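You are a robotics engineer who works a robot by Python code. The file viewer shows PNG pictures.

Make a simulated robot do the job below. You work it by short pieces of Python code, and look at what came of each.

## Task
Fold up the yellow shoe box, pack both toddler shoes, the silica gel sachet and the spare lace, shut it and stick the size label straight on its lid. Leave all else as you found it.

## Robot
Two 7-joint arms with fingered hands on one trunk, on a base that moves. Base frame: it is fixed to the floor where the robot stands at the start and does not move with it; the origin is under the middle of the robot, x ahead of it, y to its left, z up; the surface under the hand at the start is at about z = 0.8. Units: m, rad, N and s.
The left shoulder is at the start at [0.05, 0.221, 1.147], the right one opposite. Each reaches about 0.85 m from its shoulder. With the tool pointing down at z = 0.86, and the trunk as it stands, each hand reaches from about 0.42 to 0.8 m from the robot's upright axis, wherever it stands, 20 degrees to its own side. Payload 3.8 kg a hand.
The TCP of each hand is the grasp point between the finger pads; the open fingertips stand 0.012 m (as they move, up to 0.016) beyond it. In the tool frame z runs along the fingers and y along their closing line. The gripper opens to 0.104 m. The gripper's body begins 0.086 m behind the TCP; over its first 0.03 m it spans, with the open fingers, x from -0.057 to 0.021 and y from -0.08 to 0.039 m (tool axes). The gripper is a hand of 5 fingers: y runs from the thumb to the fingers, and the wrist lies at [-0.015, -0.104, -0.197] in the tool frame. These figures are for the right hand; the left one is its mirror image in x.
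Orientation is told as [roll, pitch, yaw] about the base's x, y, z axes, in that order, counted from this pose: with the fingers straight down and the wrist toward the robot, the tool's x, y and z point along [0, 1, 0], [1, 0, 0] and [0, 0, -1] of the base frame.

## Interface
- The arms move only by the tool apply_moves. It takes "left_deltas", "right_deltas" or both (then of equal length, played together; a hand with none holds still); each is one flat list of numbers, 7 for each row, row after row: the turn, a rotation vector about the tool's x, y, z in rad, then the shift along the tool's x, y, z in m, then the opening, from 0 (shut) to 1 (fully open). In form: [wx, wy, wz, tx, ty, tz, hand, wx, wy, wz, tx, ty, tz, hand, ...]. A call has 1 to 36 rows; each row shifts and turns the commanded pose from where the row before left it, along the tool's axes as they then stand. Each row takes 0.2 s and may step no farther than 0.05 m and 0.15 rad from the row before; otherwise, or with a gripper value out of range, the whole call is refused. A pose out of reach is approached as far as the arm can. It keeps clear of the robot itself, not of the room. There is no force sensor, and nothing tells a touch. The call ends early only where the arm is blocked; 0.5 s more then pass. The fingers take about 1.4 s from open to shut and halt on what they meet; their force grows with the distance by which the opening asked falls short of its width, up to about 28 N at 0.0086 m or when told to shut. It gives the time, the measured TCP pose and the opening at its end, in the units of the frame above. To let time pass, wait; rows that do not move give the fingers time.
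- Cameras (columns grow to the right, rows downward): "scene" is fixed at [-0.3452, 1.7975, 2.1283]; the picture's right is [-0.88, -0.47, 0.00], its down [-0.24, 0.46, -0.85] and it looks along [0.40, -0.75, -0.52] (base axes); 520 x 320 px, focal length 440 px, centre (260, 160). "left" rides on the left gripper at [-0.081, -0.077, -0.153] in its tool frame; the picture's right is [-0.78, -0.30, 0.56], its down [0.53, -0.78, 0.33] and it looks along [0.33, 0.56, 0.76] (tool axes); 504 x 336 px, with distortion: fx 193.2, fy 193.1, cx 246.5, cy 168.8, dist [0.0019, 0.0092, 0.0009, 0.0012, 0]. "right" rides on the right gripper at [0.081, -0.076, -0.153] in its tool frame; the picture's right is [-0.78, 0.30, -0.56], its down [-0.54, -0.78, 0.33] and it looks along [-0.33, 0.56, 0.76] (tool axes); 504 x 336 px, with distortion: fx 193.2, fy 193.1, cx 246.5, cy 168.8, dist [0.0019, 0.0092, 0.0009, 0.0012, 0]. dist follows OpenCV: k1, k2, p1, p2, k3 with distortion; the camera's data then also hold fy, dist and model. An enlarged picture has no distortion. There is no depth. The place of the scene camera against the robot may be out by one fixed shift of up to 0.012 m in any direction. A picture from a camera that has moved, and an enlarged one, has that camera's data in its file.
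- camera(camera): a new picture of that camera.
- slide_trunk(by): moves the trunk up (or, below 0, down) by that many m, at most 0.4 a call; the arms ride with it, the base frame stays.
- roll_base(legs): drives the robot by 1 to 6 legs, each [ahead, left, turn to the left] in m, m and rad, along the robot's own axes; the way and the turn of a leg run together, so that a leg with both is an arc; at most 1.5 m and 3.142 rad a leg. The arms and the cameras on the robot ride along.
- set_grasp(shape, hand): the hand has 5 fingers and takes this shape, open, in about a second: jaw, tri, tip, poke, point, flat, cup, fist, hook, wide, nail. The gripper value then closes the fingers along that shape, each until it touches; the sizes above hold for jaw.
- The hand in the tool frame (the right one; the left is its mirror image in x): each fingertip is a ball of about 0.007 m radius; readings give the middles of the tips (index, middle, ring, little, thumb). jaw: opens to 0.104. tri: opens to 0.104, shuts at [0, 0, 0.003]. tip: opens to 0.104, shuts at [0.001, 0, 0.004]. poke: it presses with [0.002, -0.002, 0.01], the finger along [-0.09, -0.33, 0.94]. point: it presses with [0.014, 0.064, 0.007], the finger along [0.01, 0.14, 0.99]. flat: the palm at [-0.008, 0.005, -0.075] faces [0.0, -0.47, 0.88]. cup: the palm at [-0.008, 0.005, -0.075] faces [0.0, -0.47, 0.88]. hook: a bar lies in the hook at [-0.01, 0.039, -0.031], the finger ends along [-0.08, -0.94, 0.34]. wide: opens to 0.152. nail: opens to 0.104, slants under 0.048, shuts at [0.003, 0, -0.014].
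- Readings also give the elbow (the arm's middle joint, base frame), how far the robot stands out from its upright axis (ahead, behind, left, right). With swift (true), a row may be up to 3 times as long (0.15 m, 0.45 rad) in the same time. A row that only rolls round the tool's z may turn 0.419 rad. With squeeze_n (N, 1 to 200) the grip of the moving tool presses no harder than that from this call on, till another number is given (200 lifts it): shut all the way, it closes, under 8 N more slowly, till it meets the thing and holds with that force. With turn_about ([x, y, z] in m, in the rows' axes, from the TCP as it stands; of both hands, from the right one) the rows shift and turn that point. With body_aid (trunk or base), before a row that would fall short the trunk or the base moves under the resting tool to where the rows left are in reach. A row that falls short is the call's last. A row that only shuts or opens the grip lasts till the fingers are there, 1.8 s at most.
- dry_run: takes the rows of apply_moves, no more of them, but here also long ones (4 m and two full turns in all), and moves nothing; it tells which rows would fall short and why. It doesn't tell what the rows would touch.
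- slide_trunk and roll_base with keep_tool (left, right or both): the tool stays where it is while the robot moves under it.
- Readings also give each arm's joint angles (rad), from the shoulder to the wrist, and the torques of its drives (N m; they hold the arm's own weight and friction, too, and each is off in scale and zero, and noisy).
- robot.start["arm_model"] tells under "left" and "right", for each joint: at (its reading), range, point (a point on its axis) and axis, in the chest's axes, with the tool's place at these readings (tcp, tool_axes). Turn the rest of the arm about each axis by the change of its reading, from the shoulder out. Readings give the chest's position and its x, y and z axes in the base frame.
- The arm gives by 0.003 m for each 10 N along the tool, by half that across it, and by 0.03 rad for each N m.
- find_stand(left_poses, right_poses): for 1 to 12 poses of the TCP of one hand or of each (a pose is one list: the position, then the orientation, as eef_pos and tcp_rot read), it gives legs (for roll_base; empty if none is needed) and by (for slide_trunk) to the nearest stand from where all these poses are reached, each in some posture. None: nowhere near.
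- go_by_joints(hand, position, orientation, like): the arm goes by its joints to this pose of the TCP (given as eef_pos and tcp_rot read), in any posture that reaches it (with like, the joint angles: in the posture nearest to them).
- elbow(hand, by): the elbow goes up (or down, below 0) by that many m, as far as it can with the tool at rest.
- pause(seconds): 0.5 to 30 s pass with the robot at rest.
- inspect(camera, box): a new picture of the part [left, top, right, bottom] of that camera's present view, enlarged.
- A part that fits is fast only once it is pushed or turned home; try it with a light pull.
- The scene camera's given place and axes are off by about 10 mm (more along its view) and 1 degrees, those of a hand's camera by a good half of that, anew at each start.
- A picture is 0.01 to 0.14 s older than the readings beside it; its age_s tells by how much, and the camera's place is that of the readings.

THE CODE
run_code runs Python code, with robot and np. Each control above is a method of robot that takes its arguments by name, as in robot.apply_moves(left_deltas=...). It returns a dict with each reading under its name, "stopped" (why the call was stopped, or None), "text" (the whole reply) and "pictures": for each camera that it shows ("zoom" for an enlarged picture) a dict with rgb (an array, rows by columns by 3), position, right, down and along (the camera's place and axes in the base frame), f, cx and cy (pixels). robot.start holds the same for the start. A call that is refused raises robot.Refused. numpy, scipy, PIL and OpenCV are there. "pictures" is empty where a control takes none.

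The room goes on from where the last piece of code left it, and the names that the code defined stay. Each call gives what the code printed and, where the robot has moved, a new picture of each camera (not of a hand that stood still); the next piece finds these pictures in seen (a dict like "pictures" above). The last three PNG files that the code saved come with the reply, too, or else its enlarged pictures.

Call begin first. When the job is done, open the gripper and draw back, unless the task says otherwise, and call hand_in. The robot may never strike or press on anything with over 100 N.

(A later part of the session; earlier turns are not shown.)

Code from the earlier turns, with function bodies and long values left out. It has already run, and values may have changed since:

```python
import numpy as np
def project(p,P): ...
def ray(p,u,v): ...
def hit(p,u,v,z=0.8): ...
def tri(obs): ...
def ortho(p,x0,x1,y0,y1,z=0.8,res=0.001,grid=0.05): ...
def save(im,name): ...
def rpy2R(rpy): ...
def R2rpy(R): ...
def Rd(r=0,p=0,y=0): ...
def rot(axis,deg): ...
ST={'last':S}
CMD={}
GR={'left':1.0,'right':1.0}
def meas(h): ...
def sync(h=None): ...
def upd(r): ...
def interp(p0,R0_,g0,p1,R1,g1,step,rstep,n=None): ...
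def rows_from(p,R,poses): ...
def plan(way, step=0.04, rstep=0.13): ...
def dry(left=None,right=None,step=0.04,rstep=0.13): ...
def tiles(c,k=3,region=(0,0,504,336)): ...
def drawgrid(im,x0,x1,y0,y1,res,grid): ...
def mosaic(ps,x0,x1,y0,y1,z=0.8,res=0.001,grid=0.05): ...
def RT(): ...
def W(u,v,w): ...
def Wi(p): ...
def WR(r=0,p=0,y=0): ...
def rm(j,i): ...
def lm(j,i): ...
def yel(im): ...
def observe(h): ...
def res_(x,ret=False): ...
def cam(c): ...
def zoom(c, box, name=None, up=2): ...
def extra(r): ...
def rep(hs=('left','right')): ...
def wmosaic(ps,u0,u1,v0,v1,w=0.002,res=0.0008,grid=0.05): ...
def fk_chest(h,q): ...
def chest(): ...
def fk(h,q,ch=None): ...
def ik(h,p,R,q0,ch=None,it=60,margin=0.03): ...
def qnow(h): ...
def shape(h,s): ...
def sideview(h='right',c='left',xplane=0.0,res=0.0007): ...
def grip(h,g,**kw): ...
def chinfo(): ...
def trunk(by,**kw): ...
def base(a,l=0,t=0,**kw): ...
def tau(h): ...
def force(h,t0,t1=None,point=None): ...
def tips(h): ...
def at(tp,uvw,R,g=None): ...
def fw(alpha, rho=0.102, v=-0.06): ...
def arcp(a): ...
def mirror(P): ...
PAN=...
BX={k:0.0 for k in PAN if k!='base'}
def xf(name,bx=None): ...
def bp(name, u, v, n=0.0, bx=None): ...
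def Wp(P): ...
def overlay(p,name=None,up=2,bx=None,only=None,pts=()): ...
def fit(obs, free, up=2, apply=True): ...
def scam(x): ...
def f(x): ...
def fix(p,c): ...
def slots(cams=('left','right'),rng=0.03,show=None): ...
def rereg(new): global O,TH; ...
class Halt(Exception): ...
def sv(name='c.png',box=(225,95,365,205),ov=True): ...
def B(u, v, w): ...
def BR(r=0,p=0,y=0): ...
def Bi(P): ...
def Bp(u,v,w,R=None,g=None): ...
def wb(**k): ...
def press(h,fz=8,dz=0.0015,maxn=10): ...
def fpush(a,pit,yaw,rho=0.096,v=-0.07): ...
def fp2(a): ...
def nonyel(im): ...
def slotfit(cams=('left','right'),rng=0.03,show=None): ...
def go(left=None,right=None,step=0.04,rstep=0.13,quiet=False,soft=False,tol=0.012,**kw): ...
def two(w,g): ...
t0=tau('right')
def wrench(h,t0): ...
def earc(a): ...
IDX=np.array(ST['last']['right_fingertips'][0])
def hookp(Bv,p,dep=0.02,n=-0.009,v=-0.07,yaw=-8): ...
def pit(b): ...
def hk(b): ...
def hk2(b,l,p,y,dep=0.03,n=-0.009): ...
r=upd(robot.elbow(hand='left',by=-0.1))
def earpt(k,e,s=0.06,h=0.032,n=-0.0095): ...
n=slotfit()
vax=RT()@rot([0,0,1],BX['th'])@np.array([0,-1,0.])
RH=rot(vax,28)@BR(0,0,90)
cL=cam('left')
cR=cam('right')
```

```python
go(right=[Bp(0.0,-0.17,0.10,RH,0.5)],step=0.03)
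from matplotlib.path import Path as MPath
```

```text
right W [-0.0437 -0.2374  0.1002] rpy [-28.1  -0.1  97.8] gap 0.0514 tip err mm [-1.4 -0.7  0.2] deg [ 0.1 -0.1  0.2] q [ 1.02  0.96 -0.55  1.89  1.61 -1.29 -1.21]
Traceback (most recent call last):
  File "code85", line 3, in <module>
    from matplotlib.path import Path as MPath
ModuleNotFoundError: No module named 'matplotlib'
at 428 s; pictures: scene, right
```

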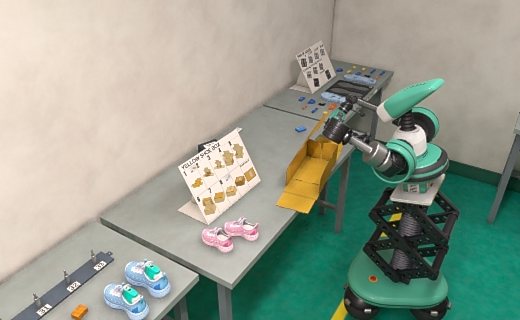

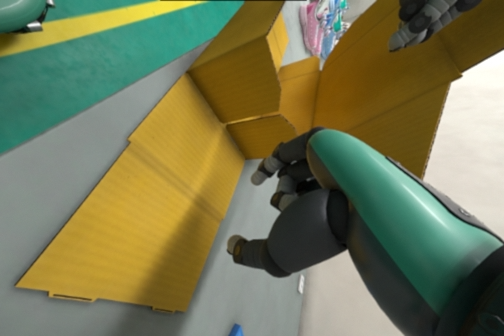

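```python
def shape_tips(s,g):
    y=0.007+0.0525*g
    cur=[[-0.0095,-0.005,-0.05],[-0.025,-0.008,-0.057],[-0.037,-0.009,-0.063]]
    if s=='jaw': return [[0.006,y,0.004],[-0.011,y,0.004],[-0.028,y,0],[-0.043,y+0.002,-0.014],[0,-y,0.003]]
    if s=='wide': y=0.007+0.075*g; z=0.004-0.018*g*g; return [[0.006,y,z],[-0.011,y,z],[-0.028,y,z-0.003],[-0.043,y,z-0.02],[0,-y,z]]
    if s in('tip','nail'): return [[0.0,y,0.003]]+cur+[[0,-y,0.003]]
    if s=='point': return [[0.014,0.0635,0.0]]+cur+[[0.0175,0.031,-0.027]]
    if s=='poke': return [[0.002,0.0,0.004]]+cur+[[0.011,0.0,-0.039]]
    if s=='flat': return [[0.0115,0.096,-0.0256],[-0.0115,0.106,-0.02],[-0.0336,0.0986,-0.0235],[-0.0546,0.076,-0.036],[0.042,0.057,-0.047]]
    if s=='hook': return [[0.008,0.035,-0.015],[-0.01,0.04,-0.008],[-0.029,0.033,-0.013],[-0.046,0.024,-0.028],[0.048,0.05,-0.043]]
    return [[0.004,-0.006,-0.055]]+cur+[[0.02,0.021,-0.019]]
MCP=np.array([[0.008,0.026,-0.08],[-0.011,0.028,-0.078],[-0.03,0.024,-0.081],[-0.047,0.015,-0.087]])
def spheres(h,s,g):
    T=np.array(shape_tips(s,g)); out=[]
    def cap(n,a,b,r0,r1=None,k=4):
        for t in np.linspace(0,1,k): out.append((n,np.array(a)+(np.array(b)-np.array(a))*t,r0+((r1 or r0)-r0)*t))
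    cap('wrist',(-0.015,-0.104,-0.197),(-0.015,-0.104,-0.197),0.05,k=1)
    cap('wrist',(-0.015,-0.085,-0.172),(-0.015,-0.064,-0.145),0.038,k=3)
    cap('cam',(0.085,-0.083,-0.162),(0.085,-0.083,-0.162),0.024,k=1); cap('cam',(0.03,-0.085,-0.17),(0.07,-0.085,-0.165),0.008,k=3)
    for i,n in enumerate(['idx','mid','ring','lit']):
        cap('palm',(MCP[i][0]*0.7-0.004,-0.04,-0.118),MCP[i],0.014,0.012,k=5)
        d=T[i]-MCP[i]; L=np.linalg.norm(d); l=0.046 if i<3 else 0.042
        nrm=np.array([0,d[2],-d[1]]); nrm/=np.linalg.norm(nrm); pip=MCP[i]+d/2+nrm*np.sqrt(max(l*l-L*L/4,0))*0.8
        cap(n,MCP[i],pip,0.0105,0.0095); cap(n,pip,T[i],0.0095,0.008)
    c=np.array([0.004,-0.022,-0.098]); d=T[4]-c; L=np.linalg.norm(d); nrm=np.array([0,-d[2],d[1]]); nrm/=np.linalg.norm(nrm); b=np.sqrt(max(0.054**2-L*L/4,0))*0.8
    m=c+d*0.45+nrm*b*0.9; ip=c+d*0.76+nrm*b*0.75
    cap('thumb',c,m,0.017,0.014); cap('thumb',m,ip,0.012,0.0105,k=3); cap('thumb',ip,T[4],0.0105,0.009,k=3)
    C=np.array([o[1] for o in out]); 
    if h=='left': C=C*[-1,1,1]
    return np.array([o[0] for o in out]),C,np.array([o[2] for o in out])
def polydist(Q,poly):
    poly=np.array(poly); a=poly; b=np.roll(poly,-1,0); q=Q[:,None,:2]
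    t=np.clip(((q-a)*(b-a)).sum(-1)/((b-a)**2).sum(-1),0,1); d=np.linalg.norm(q-a-t[...,None]*(b-a),axis=-1).min(1)
    y=q[...,1]; cr=((a[:,1]>y)!=(b[:,1]>y))&(q[...,0]<(b[:,0]-a[:,0])*(y-a[:,1])/(b[:,1]-a[:,1]+1e-12)+a[:,0])
    d[cr.sum(1)%2==1]=0
    return np.hypot(d,Q[:,2])-0.001
def clear_pose(h,p,R,s,g,bx=None):
    names,C,r=spheres(h,s,g); P=Wi(p+C@R.T); res={}
    def add(k,d):
        for n in set(names): res[(n,k)]=float((d-r)[names==n].min())
    for k in PAN:
        Rk,t=xf(k,bx); add(k,polydist((P-t)@Rk,PAN[k][3]))
    add('table',np.hypot(np.maximum(-0.167-P[:,0],0),np.maximum(P[:,2],0)))
    Q=P-np.array([0.107,0.266,0]); e=np.array([0.53,0,0.848]); Q=np.stack([Q@e,Q[:,1],Q@np.array([-0.848,0,0.53])],1)
    add('card',polydist(Q,[(0,0),(0.31,0),(0.31,0.42),(0,0.42)]))
    return res,P,r
def check(way,step=0.012,lim=0.006,shapes=None,bxs=None,show=True):
    out=plan({h:(w if isinstance(w,list) else [w]) for h,w in way.items() if w is not None},step,0.08); n=len(next(iter(out.values()))); worst={}
    for i in range(n):
        Ps={}
        for h in('left','right'):
            p,R,g=out[h][i] if h in out else (CMD[h][0],CMD[h][1],GR[h]); s=(shapes or {}).get(h,ST['last'][h+'_shape'])
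            if h not in out and i>0: Ps[h]=keep; continue
            res,P,r=clear_pose(h,p,R,s,g,bxs(i/max(n-1,1)) if bxs else None); Ps[h]=(P,r)
            if h not in out: keep=Ps[h]; continue
            for k,d in res.items():
                if d<lim and d<worst.get((h[0],)+k,(1,))[0]: worst[(h[0],)+k]=(d,i)
        d=(np.linalg.norm(Ps['left'][0][:,None]-Ps['right'][0][None],axis=-1)-Ps['left'][1][:,None]-Ps['right'][1][None]).min()
        if d<0.012 and d<worst.get(('hands','',''),(1,))[0]: worst[('hands','','')]=(d,i)
    if show: print('check(%d):'%n,'; '.join('%s %s-%s %.0f@%d'%(k+(d*1000,i)) for k,(d,i) in sorted(worst.items(),key=lambda x:x[1][1])) or 'clear')
    return worst
def sgo(left=None,right=None,allow=(),lim=0.004,**kw):
    w=check(dict(left=left,right=right),lim=lim)
    bad=[k for k,(d,i) in w.items() if not any(a==k[2] or a==k[1]+'-'+k[2] for a in allow)]
    if bad: raise Halt('would touch %s'%bad)
    return go(left=left,right=right,**kw)
BX.update(v=0.02,u=-0.075,th=8)
cL=cam('left'); overlay(cL,'b.png'); cR=cam('right'); overlay(cR,'a.png'); cS=sv('c.png',box=(245,70,405,225))
```

```text
at 428 s; pictures: b.png, a.png, c.png
```

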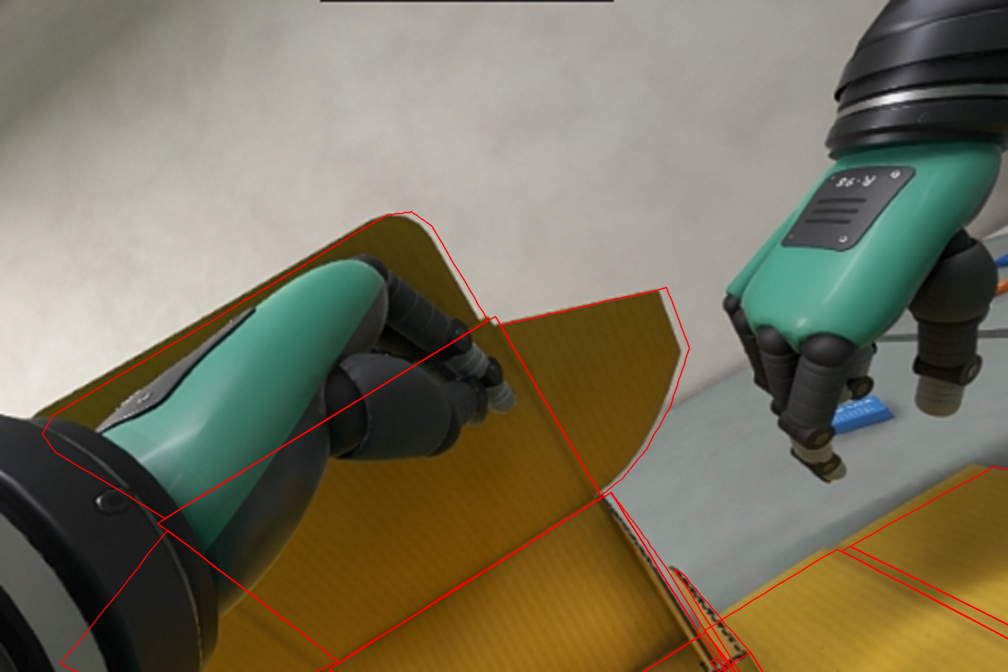

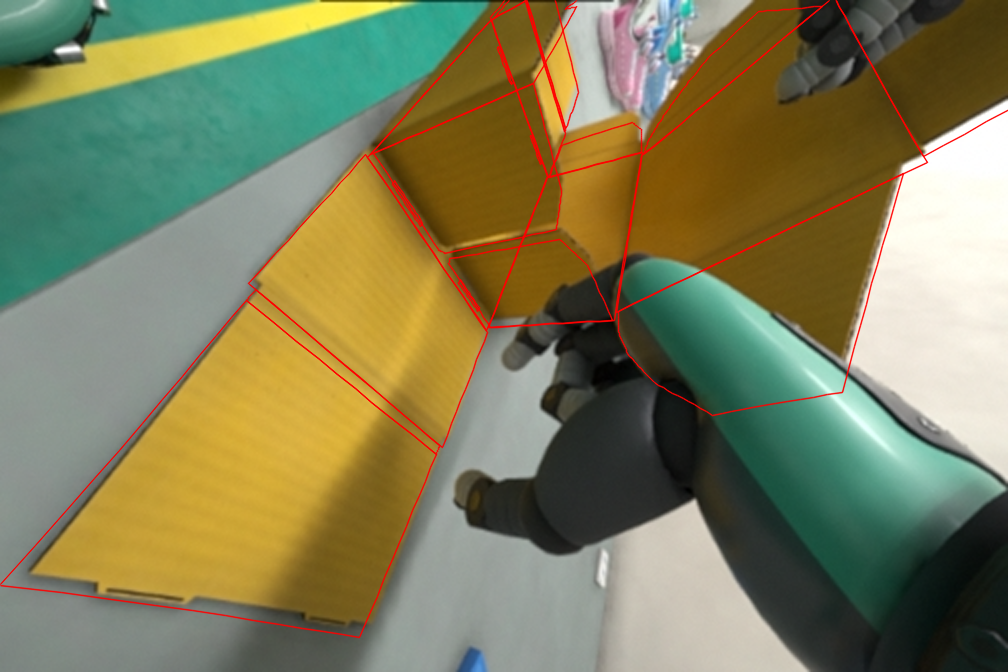

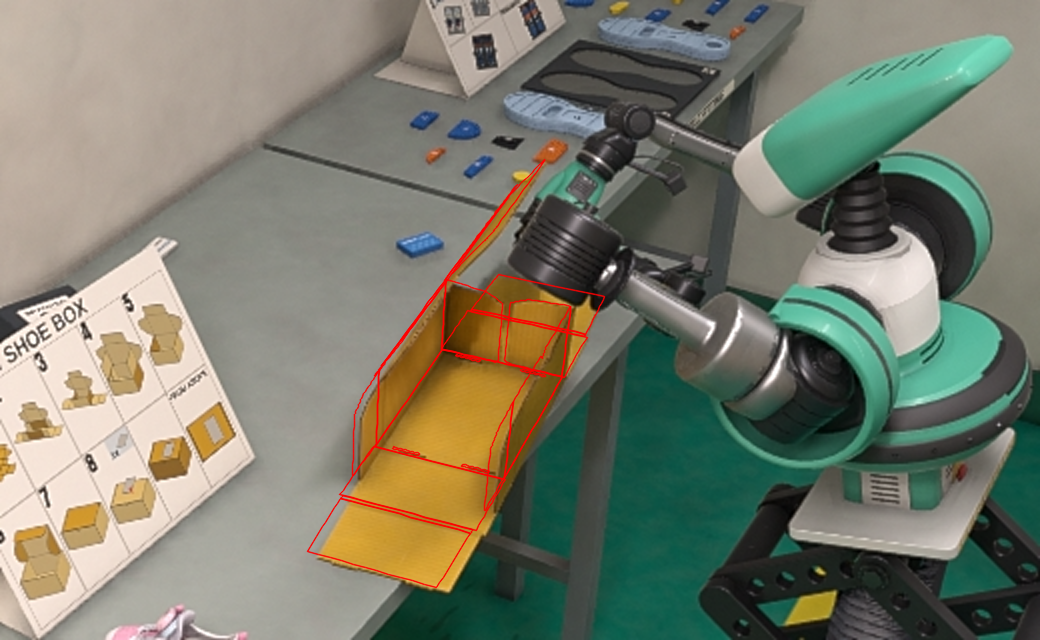

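```python
fit([(cR,'iR',-0.081,-0.363,31,572),(cR,'iR',0.081,-0.363,365,627),(cR,'sR',-0.088,-0.243,255,281),(cR,'B',0.0885,-0.125,493,318),(cR,'eFR',-0.183,-0.207,556,226),(cR,'lid',0.372,-0.117,920,157),(cL,'dR',0.327,-0.2225,659,290),(cL,'dR',0.277,-0.2225,680,350),(cL,'lid',0.2015,-0.117,597,496),(cS,'iL',0.081,0.363,318,560),(cS,'iL',-0.081,0.363,449,593),(cS,'base',0.0464,0.122,413,452),(cS,'base',-0.0464,0.122,483,471)],['u','v','th','B','lid'])
vax=RT()@rot([0,0,1],BX['th'])@np.array([0,-1,0.])
for tilt in (30,40):
    RH=rot(vax,tilt)@BR(0,0,90)
    wr=[Bp(-0.04,-0.25,0.15,RH,0.45),Bp(-0.025,-0.124,0.14,RH,0.45),Bp(0.026,-0.124,0.088,RH,0.45)]
    check(dict(right=wr),lim=0.012)
check(dict(left=[Bp(-0.035,0.0,0.22,BR(0,-62,-20),0.0)]),lim=0.012)
```

```text
{'u': -0.0816, 'v': 0.0233, 'th': 9.6518, 'B': 88.1797, 'lid': 31.2644} res mm [-2.5  3.9  3.7 -2.  -1.4  0.4 -2.   1.7 -0.  -2.5  0.8 -0.1 -0.5  2.3
 -0.   2.1 -2.9  4.4 -0.7 -2.9  0.4 -1.7 -2.4  3.3 -2.   0. ]
check(24): hands - -13@17; r palm-lid 10@23; r lit-lid 12@23; r palm-dR 12@23
check(24): hands - -11@18
check(8): clear
at 428 s; pictures: none, as the robot has not moved
```

```python
sgo(left=[Bp(-0.035,0.02,0.22,BR(0,-62,-20),0.0)])
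RH=rot(vax,35)@BR(0,0,90)
sgo(right=[Bp(-0.04,-0.25,0.15,RH,0.45),Bp(-0.025,-0.124,0.14,RH,0.45),Bp(0.026,-0.124,0.088,RH,0.45)],step=0.03)
overlay(cam('right'),'a.png')
r=grip('right',0.0,squeeze_n=25); print(r['right_finger_gap'],Bi(tips('right'))[[0,4]].round(3))
t0=tau('right')
go(right=(CMD['right'][0]-[0,0,0.006],None)); print(force('right',t0).round(1))
cL=cam('left'); overlay(cL,'b.png')
```

```text
check(10): clear
NOTE: ['left hand out of reach, approached as far as the arm can: row 1 (row 1: joint 4 at its end (1 is at the shoulder); short by 0.014 m and 0.0 rad)']
left W [-0.1016 -0.0484  0.221 ] rpy [ -0.3 -62.1 -11.8] gap 0.0001 jaw err mm [ 17.9 -85.6   1. ] deg [-0.2 -0.  -1.8] q [ 2.43  0.5  -2.23  2.51 -0.03 -1.68  2.18]
Traceback (most recent call last):
  File "code88", line 2, in <module>
    sgo(left=[Bp(-0.035,0.02,0.22,BR(0,-62,-20),0.0)])
    ~~~^^^^^^^^^^^^^^^^^^^^^^^^^^^^^^^^^^^^^^^^^^^^^^^
  File "code86", line 67, in sgo
    return go(left=left,right=right,**kw)
  File "code44", line 18, in go
    if not soft: raise Halt('short' if short else 'contact error')
                 ^^^^^^^^^^^^^^^^^^^^^^^^^^^^^^^^^^^^^^^^^^^^^^^^^
Halt: short
at 429 s; pictures: scene, left
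```

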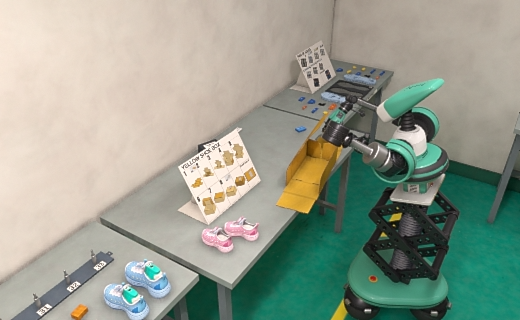

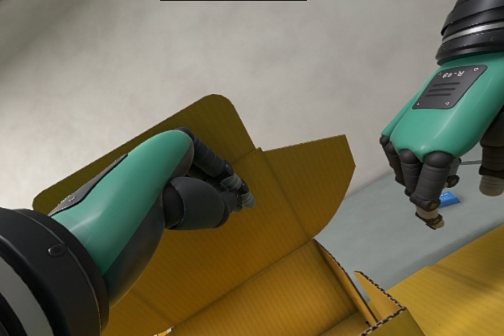

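```python
import inspect as _i
sv('c.png',(235,60,415,230))
overlay(cam('left'),'l.png'); overlay(cam('right'),'r.png')
rep(['left','right']); chinfo()
print(PAN)
```

```text
left W [-0.1016 -0.0484  0.221 ] rpy [ -0.3 -62.1 -11.8] gap 0.0001 jaw err mm [0. 0. 0.] deg [0. 0. 0.] q [ 2.43  0.5  -2.23  2.51 -0.03 -1.68  2.18]
right W [-0.0437 -0.2372  0.1004] rpy [-28.    0.   97.7] gap 0.0514 tip err mm [-1.4 -0.5  0.4] deg [ 0.  -0.   0.2] q [ 1.02  0.95 -0.56  1.89  1.61 -1.29 -1.2 ]
chest W [-0.5505 -0.0589  0.2774] pitch 13.6 base W [-0.588 -0.057] hd -0.1 [-0.155, 0.301] [0.576, 0.354, 0.415, 0.53]
{'base': (None, None, None, [(-0.086, 0.129), (0.086, 0.129), (0.086, -0.129), (-0.086, -0.129)]), 'F': ('base', (-0.086, 0), (-1, 0), [(-0.086, 0.125), (-0.2, 0.125), (-0.2, 0.011), (-0.19, 0), (-0.2, -0.011), (-0.2, -0.125), (-0.086, -0.125)]), 'eFL': ('F', (0, 0.125), (0, 1), [(-0.0885, 0.125), (-0.0885, 0.203), (-0.092, 0.207), (-0.183, 0.207), (-0.195, 0.182), (-0.2, 0.125)]), 'eFR': ('F', (0, -0.125), (0, -1), [(-0.0885, -0.125), (-0.0885, -0.203), (-0.092, -0.207), (-0.183, -0.207), (-0.195, -0.182), (-0.2, -0.125)]), 'B': ('base', (0.086, 0), (1, 0), [(0.086, 0.125), (0.201, 0.125), (0.201, -0.125), (0.086, -0.125)]), 'eBL': ('B', (0, 0.125), (0, 1), [(0.0885, 0.125), (0.0885, 0.203), (0.092, 0.207), (0.183, 0.207), (0.195, 0.182), (0.2, 0.125)]), 'eBR': ('B', (0, -0.125), (0, -1), [(0.0885, -0.125), (0.0885, -0.203), (0.092, -0.207), (0.183, -0.207), (0.195, -0.182), (0.2, -0.125)]), 'lid': ('B', (0.2015, 0), (1, 0), [(0.2015, 0.117), (0.372, 0.117), (0.372, -0.117), (0.2015, -0.117)]), 'dL': ('lid', (0, 0.117), (0, 1), [(0.2035, 0.117), (0.207, 0.139), (0.219, 0.164), (0.242, 0.194), (0.277, 0.2225), (0.327, 0.2225), (0.365, 0.117)]), 'dR': ('lid', (0, -0.117),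 (0, -1), [(0.2035, -0.117), (0.207, -0.139), (0.219, -0.164), (0.242, -0.194), (0.277, -0.2225), (0.327, -0.2225), (0.365, -0.117)]), 'T': ('lid', (0.372, 0), (1, 0), [(0.372, 0.112), (0.436, 0.112), (0.447, 0.107), (0.452, 0.095), (0.452, -0.095), (0.447, -0.107), (0.436, -0.112), (0.372, -0.112)]), 'sL': ('base', (0, 0.129), (0, 1), [(-0.088, 0.129), (-0.088, 0.243), (0.088, 0.243), (0.088, 0.129)]), 'sR': ('base', (0, -0.129), (0, -1), [(-0.088, -0.129), (-0.088, -0.243), (0.088, -0.243), (0.088, -0.129)]), 'rL': ('sL', (0, 0.243), (0, 1), [(-0.084, 0.243), (-0.084, 0.25), (0.084, 0.25), (0.084, 0.243)]), 'rR': ('sR', (0, -0.243), (0, -1), [(-0.084, -0.243), (-0.084, -0.25), (0.084, -0.25), (0.084, -0.243)]), 'iL': ('rL', (0, 0.25), (0, 1), [(-0.084, 0.25), (-0.081, 0.363), (0.081, 0.363), (0.084, 0.25)]), 'iR': ('rR', (0, -0.25), (0, -1), [(-0.084, -0.25), (-0.081, -0.363), (0.081, -0.363), (0.084, -0.25)])}
at 429 s; pictures: c.png, l.png, r.png
```

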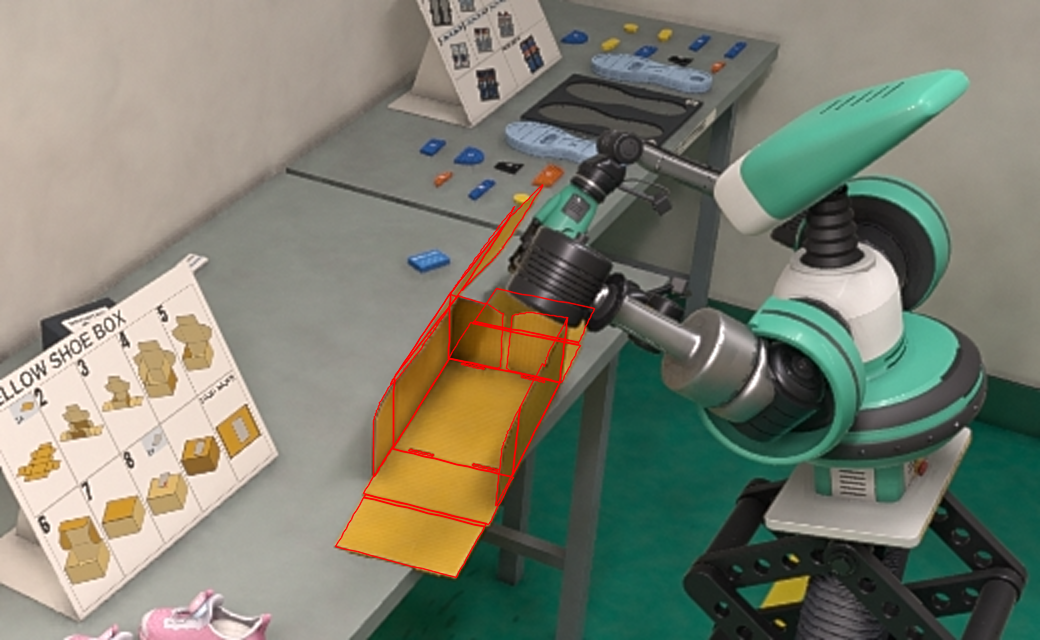

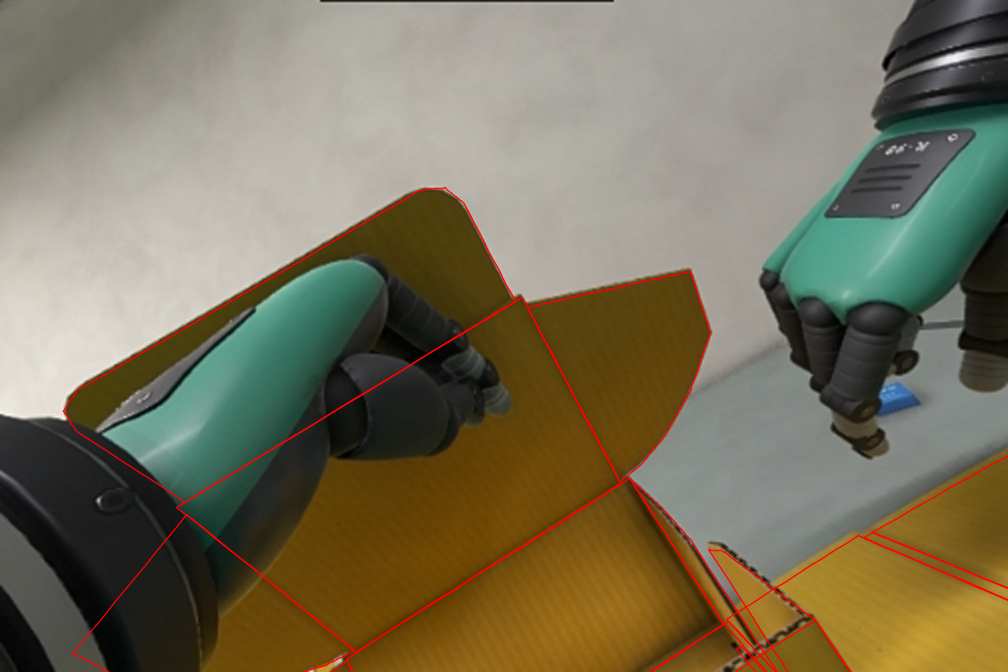

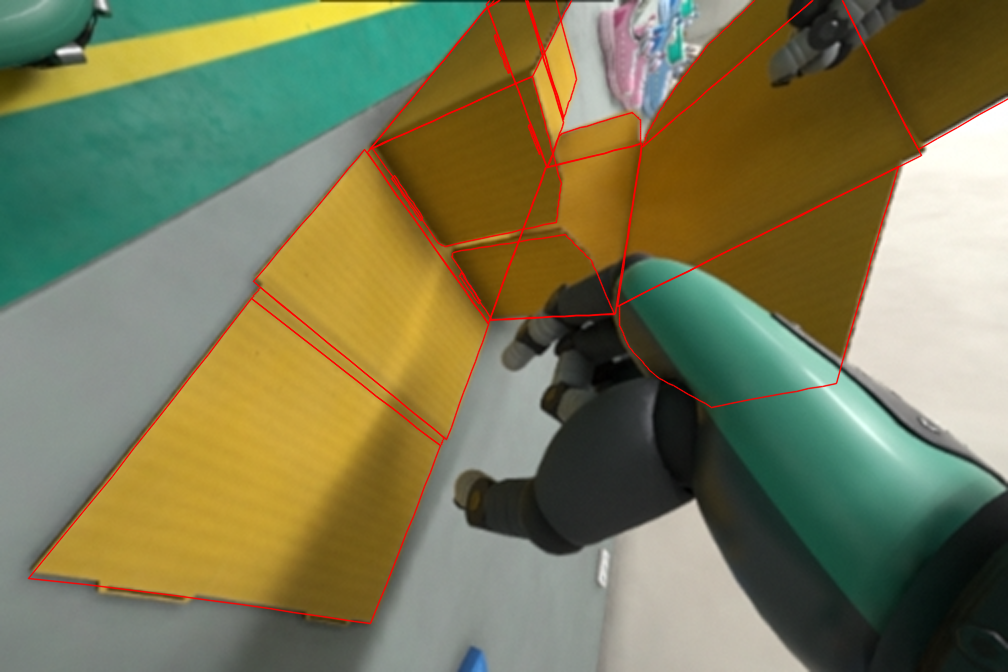

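```python
base(-0.06,0.07,0,keep_tool='right')
rep()
print(vax)
RH=rot(vax,35)@BR(0,0,90)
print(np.degrees(R2rpy(RT().T@RH)).round(1))
wr=[Bp(-0.04,-0.25,0.15,RH,0.45),Bp(-0.025,-0.124,0.14,RH,0.45),Bp(0.026,-0.124,0.088,RH,0.45)]
RL=BR(0,-58,-12)
wl=[Bp(-0.06,0.035,0.215,RL,0)]
check(dict(left=wl)); dry(left=wl); dry(right=wr)
print(Bi(bp('lid',0.33,0)),Bi(bp('lid',0.33,0,0,wb(lid=-38))))
```

```text
chest W [-0.6132  0.0137  0.2771] pitch 13.6 base W [-0.654  0.012] hd 0.1 [-0.155, 0.301] [0.636, 0.376, 0.416, 0.513]
left W [-0.1643  0.023   0.2204] rpy [ -0.4 -61.9 -11.8] gap 0.0001 jaw err mm [0. 0. 0.] deg [0. 0. 0.] q [ 2.43  0.5  -2.23  2.51 -0.03 -1.68  2.18]
right W [-0.0441 -0.2354  0.1007] rpy [-28.1   0.1  97.8] gap 0.0514 tip err mm [0. 0. 0.] deg [0. 0. 0.] q [ 1.12  0.89 -0.54  1.54  1.66 -1.4  -1.47]
[ 0.10280305 -0.99470173  0.        ]
[-35.    0.   99.7]
check(3): clear
every row is in reach
left fingertips at the last pose, as now bent (base frame): [[0.295, -0.049, 1.013], [0.299, -0.032, 1.015], [0.298, -0.016, 1.018], [0.291, 0.0, 1.026], [0.297, -0.042, 1.027]]
every row is in reach
right fingertips at the last pose, as now bent (base frame): [[0.393, -0.158, 0.884], [0.375, -0.197, 0.931], [0.384, -0.199, 0.947], [0.389, -0.199, 0.959], [0.4, -0.224, 0.885]]
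[ 2.65014039e-02 -1.28866085e-17  2.28344041e-01] [1.71957830e-01 1.05982391e-17 2.15137032e-01]
at 432 s; pictures: scene, right, left
```

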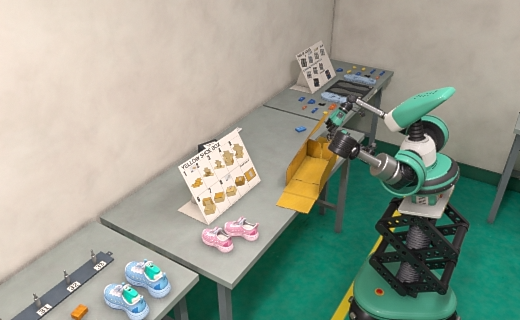

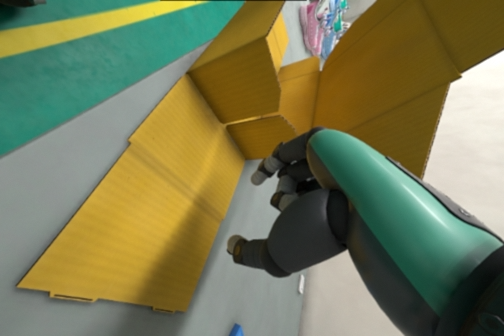

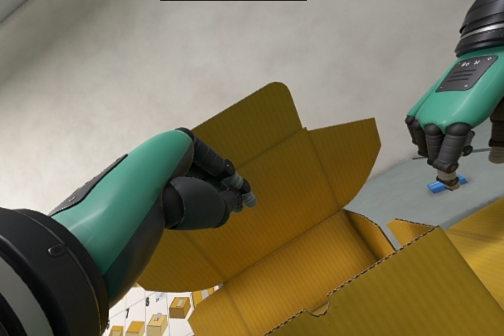

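```python
sgo(left=wl)
sgo(right=wr,lim=0.002)
overlay(cam('right'),'r.png'); overlay(cam('left'),'l.png')
print(Bi(tips('right')).round(4) if True else '')
```

```text
check(3): clear
left W [-0.1454  0.0485  0.2156] rpy [ -0.3 -57.8  -2.1] gap 0.0001 jaw err mm [1.2 0.8 0.6] deg [-0.2  0.2 -0. ] q [ 2.4   0.5  -2.17  2.46  0.15 -1.75  2.13]
check(24): clear
right W [-0.0361 -0.095   0.0875] rpy [-35.    0.1  99.7] gap 0.0469 tip err mm [-0.9 -0.4 -0.5] deg [-0.1 -0.   0. ] q [ 1.12  0.68 -0.67  1.68  1.41 -1.21 -1.29]
[[ 0.0269 -0.0942  0.0835]
 [ 0.0058 -0.1285  0.1317]
 [ 0.0137 -0.1314  0.1462]
 [ 0.0188 -0.1328  0.1597]
 [ 0.0258 -0.1553  0.0848]]
at 435 s; pictures: scene, right, left, r.png, l.png
```

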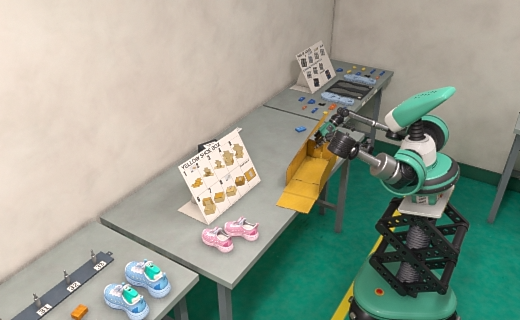

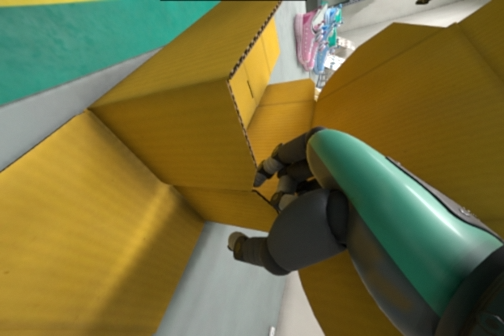

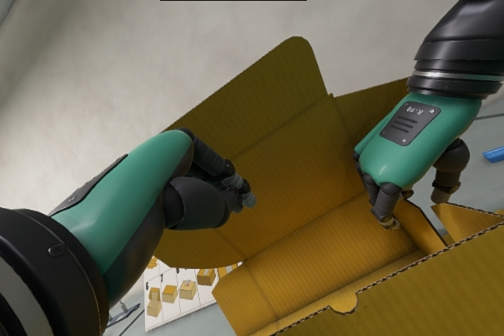

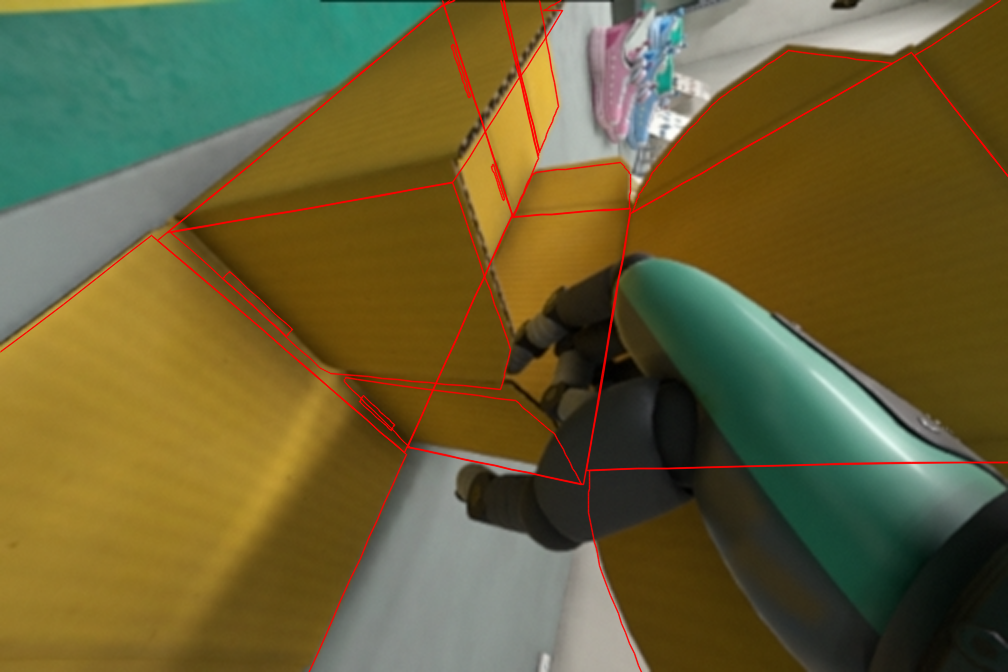

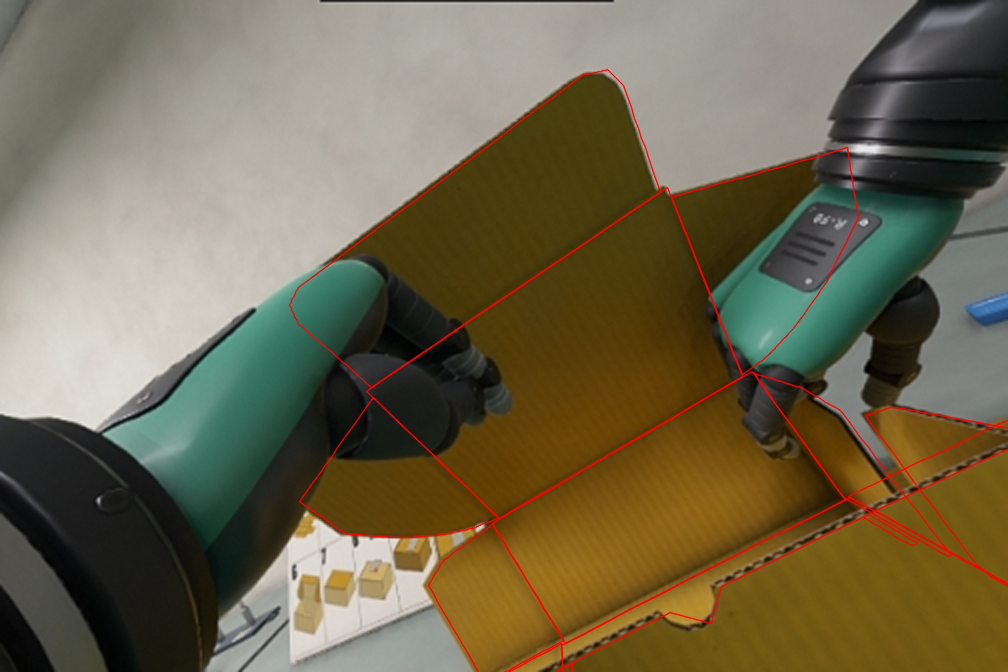

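```python
r=grip('right',0,squeeze_n=25); rep(['right'])
t0=tau('right')
for i in range(2):
    go(right=(CMD['right'][0]-np.array([0,0,0.003]),None,0),quiet=True); print(force('right',t0).round(1))
rep(['right'])
def lidpt(a,rho,v,n=0.008): return bp('lid',0.2015+rho,v,n,wb(lid=a))
for yaw in (-12,-25,-35):
  for v in (0.0,-0.03,-0.06,-0.09):
    RL=BR(0,-58,yaw)
    wl=[at([0,0,0.004],lidpt(a,0.135,v),RL,0) for a in (40,31,15,0,-15,-30,-40)]
    print(yaw,v,end=' '); check(dict(left=wl),bxs=lambda s:wb(lid=-50))
```

```text
right W [-0.0356 -0.0953  0.0872] rpy [-35.    0.1  99.7] gap 0.0002 tip err mm [-0.5 -0.7 -0.8] deg [-0.1 -0.   0. ] q [ 1.12  0.68 -0.67  1.69  1.41 -1.21 -1.29]
[-0.1  0.1  1.7]
[-1.2 -1.2  6.9]
right W [-0.0365 -0.0943  0.0857] rpy [-35.2  -0.1  99.7] gap 0.0005 tip err mm [-1.4  0.2  3.7] deg [ 0.1 -0.2  0.1] q [ 1.11  0.68 -0.67  1.69  1.41 -1.2  -1.29]
-12 0.0 check(23): clear
-12 -0.03 check(25): clear
-12 -0.06 check(27): clear
-12 -0.09 check(29): hands - 3@28
-25 0.0 check(23): clear
-25 -0.03 check(25): clear
-25 -0.06 check(27): clear
-25 -0.09 check(29): clear
-35 0.0 check(23): clear
-35 -0.03 check(25): clear
-35 -0.06 check(27): clear
-35 -0.09 check(29): clear
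at 439 s; pictures: scene, right
```

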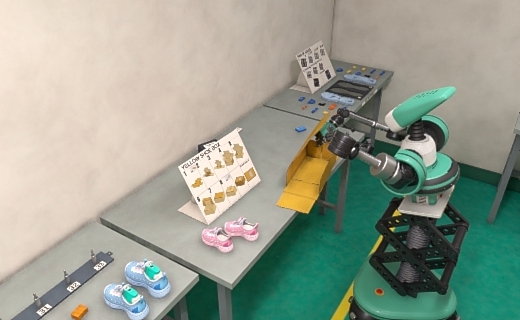

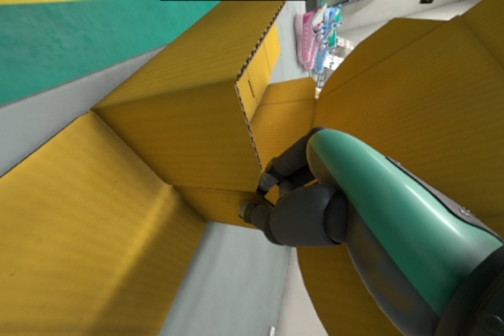

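```python
RL=BR(0,-58,-25)
wl=[at([0,0,0.004],lidpt(a,0.15,-0.085),RL,0) for a in (42,31,15,0,-15,-30,-40)]
check(dict(left=wl),bxs=lambda s:wb(lid=-50))
r=dry(left=wl)
if 'every row is in reach' in r['text']:
    sgo(left=wl[0])
    go(left=wl[1:4],step=0.015)
    BX['lid']=0
    sv('c.png',(245,70,405,225)); overlay(cam('left'),'l.png'); overlay(cam('right'),'r.png')
```

```text
check(33): clear
every row is in reach
left fingertips at the last pose, as now bent (base frame): [[0.545, -0.141, 1.034], [0.553, -0.126, 1.036], [0.556, -0.11, 1.039], [0.552, -0.093, 1.047], [0.549, -0.135, 1.048]]
check(11): l ring-T 3@10
Traceback (most recent call last):
  File "code94", line 6, in <module>
    sgo(left=wl[0])
    ~~~^^^^^^^^^^^^
  File "code86", line 66, in sgo
    if bad: raise Halt('would touch %s'%bad)
            ^^^^^^^^^^^^^^^^^^^^^^^^^^^^^^^^
Halt: would touch [('l', np.str_('ring'), 'T')]
at 439 s; pictures: scene
```

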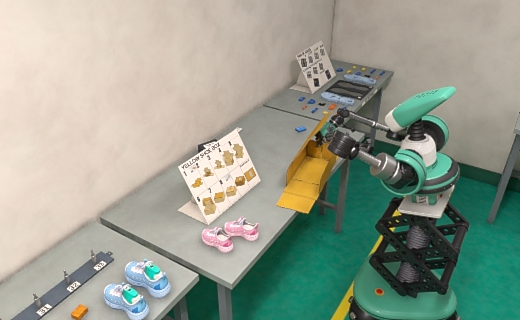

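```python
wl=[at([0,0,0.004],lidpt(a,rho,-0.085),RL,0) for a,rho in ((44,0.13),(31,0.135),(15,0.145),(0,0.15),(-15,0.15),(-30,0.15),(-40,0.15))]
sgo(left=wl[0],allow=('T',))
go(left=wl[1:4],step=0.015)
BX['lid']=0
sv('c.png',(245,70,405,225)); overlay(cam('left'),'l.png'); overlay(cam('right'),'r.png')
```

```text
check(11): clear
left W [-0.0738 -0.0585  0.2105] rpy [  0.3 -57.8 -15.3] gap 0.0001 jaw err mm [0.3 1.7 1. ] deg [0.2 0.1 0.3] q [ 2.3   0.3  -2.13  2.08  0.06 -1.39  2.15]
left W [ 0.0151 -0.0451  0.2689] rpy [  0.2 -57.8 -15.3] gap 0.0001 jaw err mm [0.5 0.  0.2] deg [0.1 0.2 0.2] q [ 2.37  0.34 -2.11  1.81  0.12 -1.06  2.09]
at 443 s; pictures: scene, left, c.png, l.png, r.png
```

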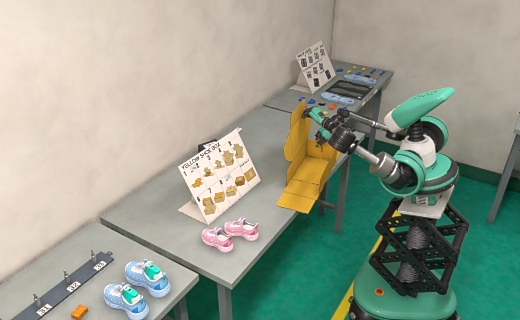

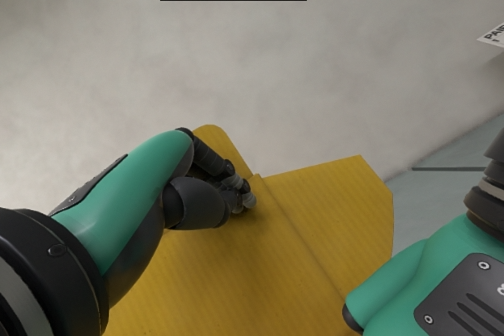

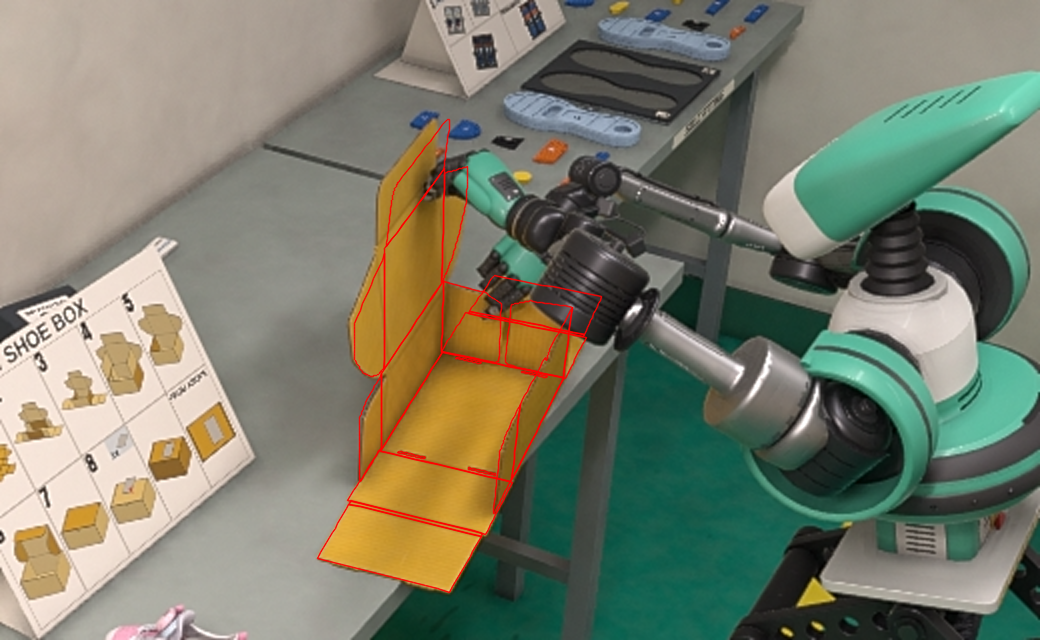

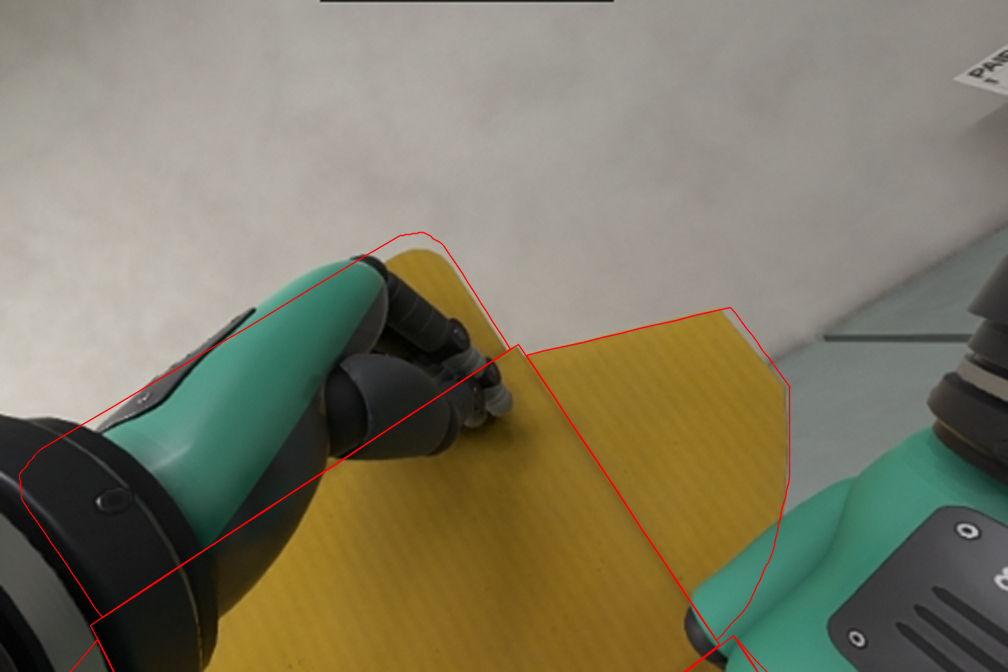

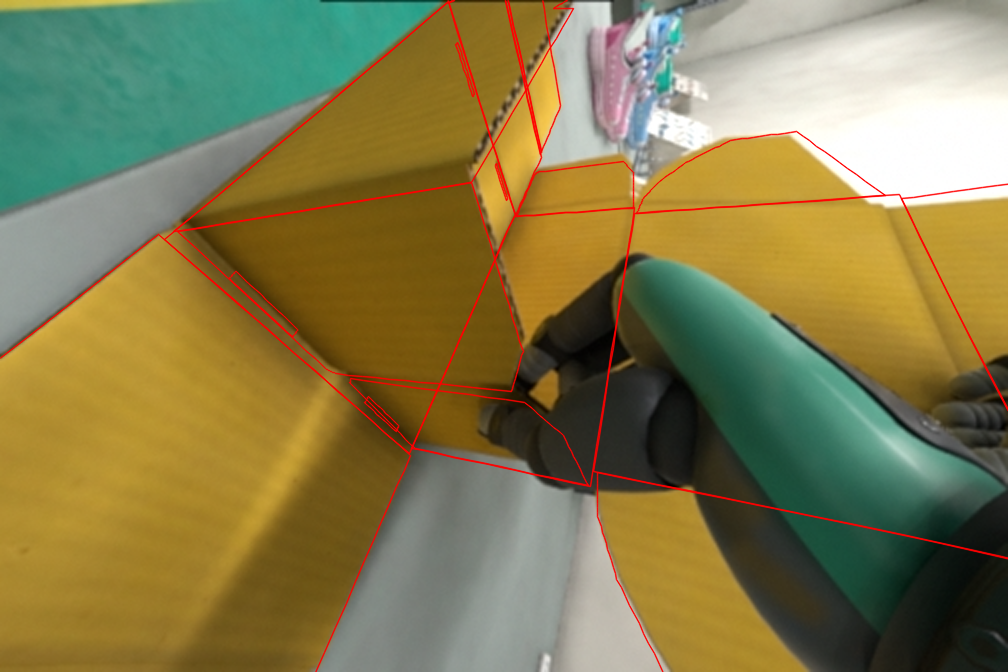

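```python
go(left=wl[4:7],step=0.015)
BX['lid']=-40
sv('c1.png',(245,70,405,225))
upd(robot.pause(seconds=12))
go(left=[wl[5],wl[4],wl[3],wl[2]],step=0.02)
BX['lid']=-12
sv('c.png',(245,70,405,225)); overlay(cam('right'),'r.png')
```

```text
left W [ 0.112  -0.0293  0.2362] rpy [  0.2 -57.7 -15.2] gap 0.0001 jaw err mm [ 1.4 -0.5  0.5] deg [0.2 0.3 0.3] q [ 2.18  0.26 -2.13  1.41 -0.04 -0.82  2.17]
left W [-0.0224 -0.0506  0.2584] rpy [  0.1 -57.9 -15.3] gap 0.0001 jaw err mm [0.  0.8 0.5] deg [0.1 0.1 0.1] q [ 2.38  0.35 -2.1   1.93  0.12 -1.18  2.1 ]
at 459 s; pictures: scene, left, c1.png, c.png, r.png
```

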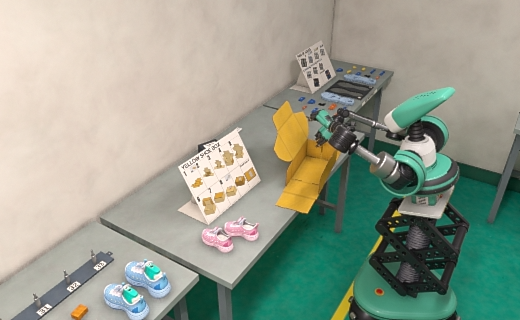

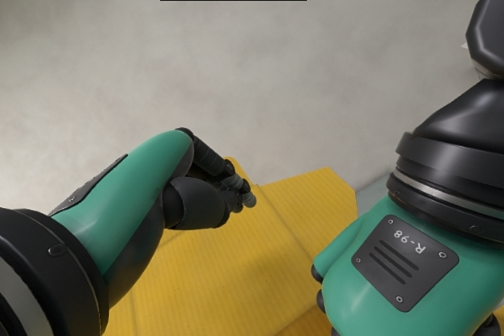

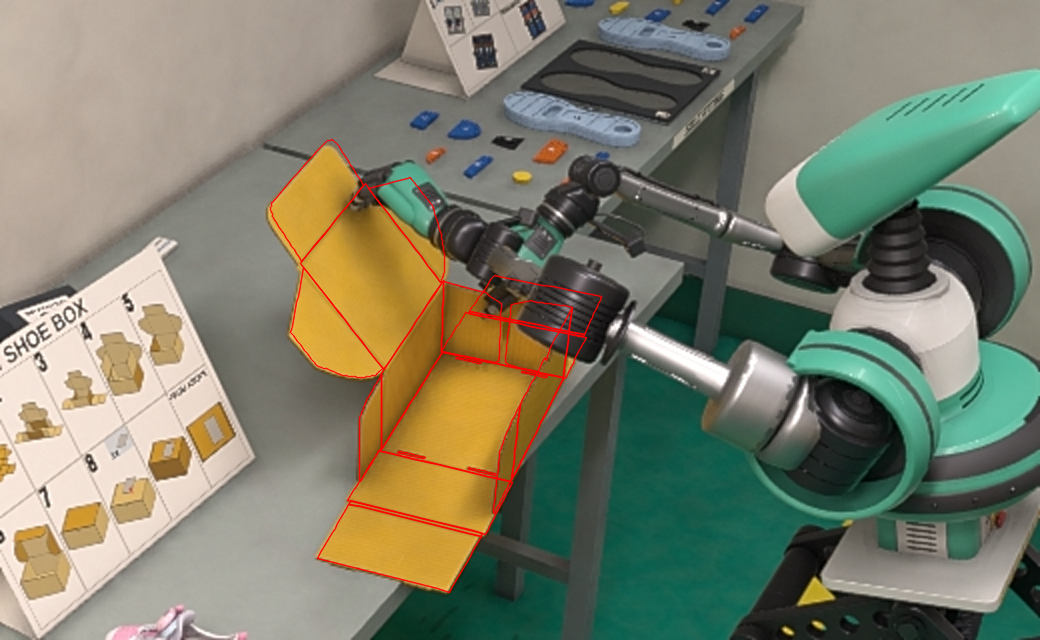

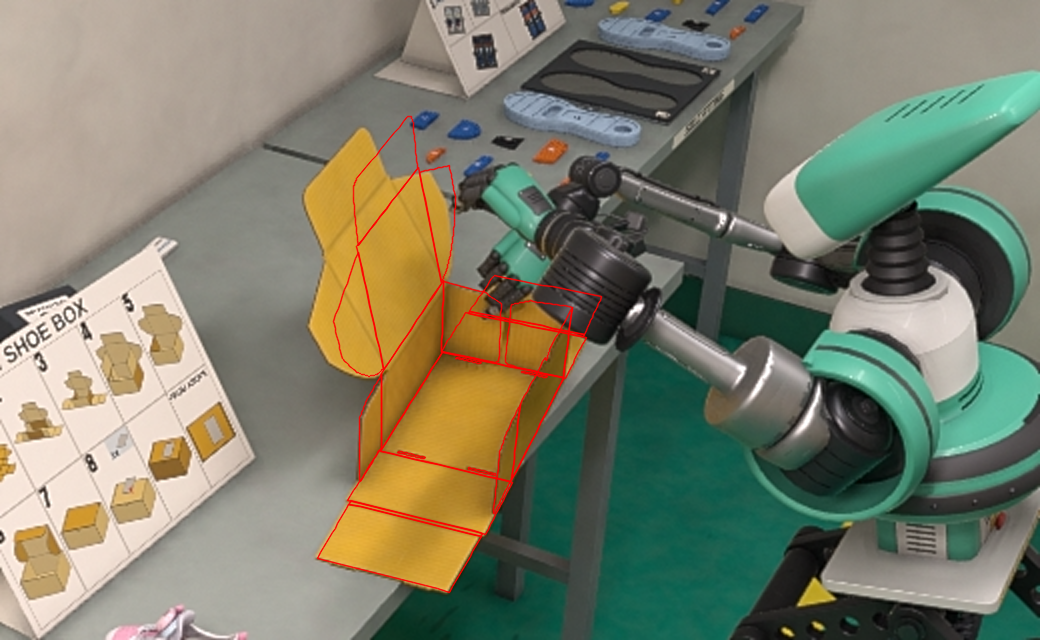

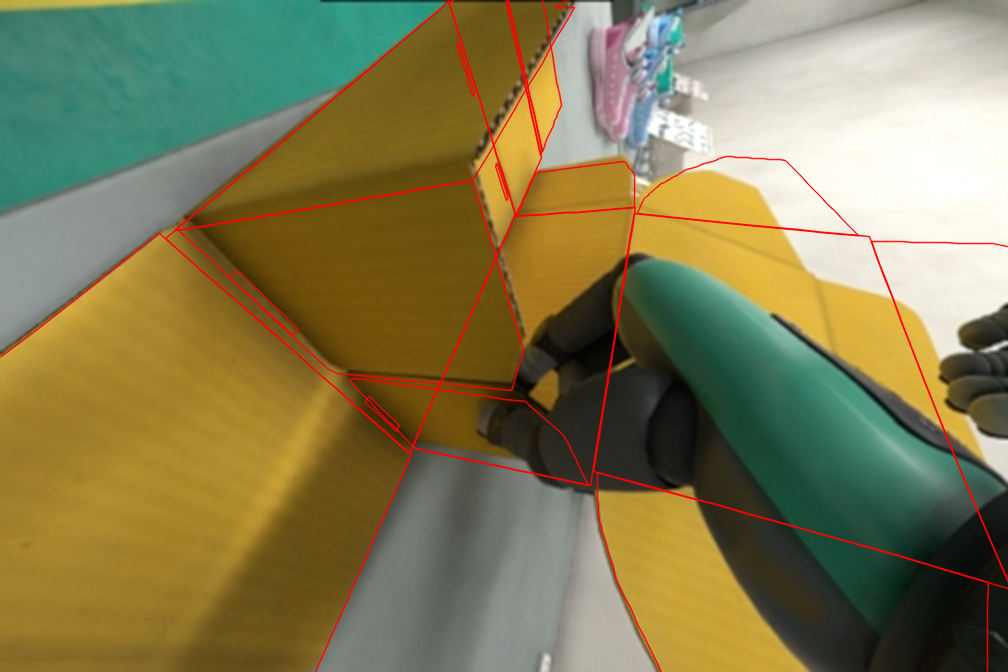

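```python
BX['lid']=-29
go(right=(CMD['right'][0]+np.array([0,0,0.005]),None,0),quiet=True)
grip('right',0.45,squeeze_n=200)
go(left=Bp(0.0,0.10,0.27,BR(0,-45,-25),0))
sgo(right=[Bp(0.0,-0.124,0.15,RH,0.45),Bp(-0.02,-0.14,0.19,RH,0.45)],lim=0.0)
ps=sv('c.png',(245,70,405,225)); pr=cam('right'); overlay(pr,'r.png'); pl=cam('left'); overlay(pl,'l.png')
```

```text
left W [-0.0957  0.1215  0.2691] rpy [  0.  -45.1 -15.4] gap 0.0001 jaw err mm [ 2.7 -0.4 -0.9] deg [-0.  -0.1 -0. ] q [ 2.57  1.1  -2.12  2.38  0.42 -0.9   1.62]
check(10): clear
right W [-0.0772 -0.1173  0.1894] rpy [-35.    0.1  99.6] gap 0.0474 tip err mm [ 0.6  0.7 -0.6] deg [-0.1 -0.  -0. ] q [ 1.25  0.78 -0.58  1.83  1.53 -1.38 -1.13]
at 464 s; pictures: scene, right, left, c.png, r.png, l.png
```

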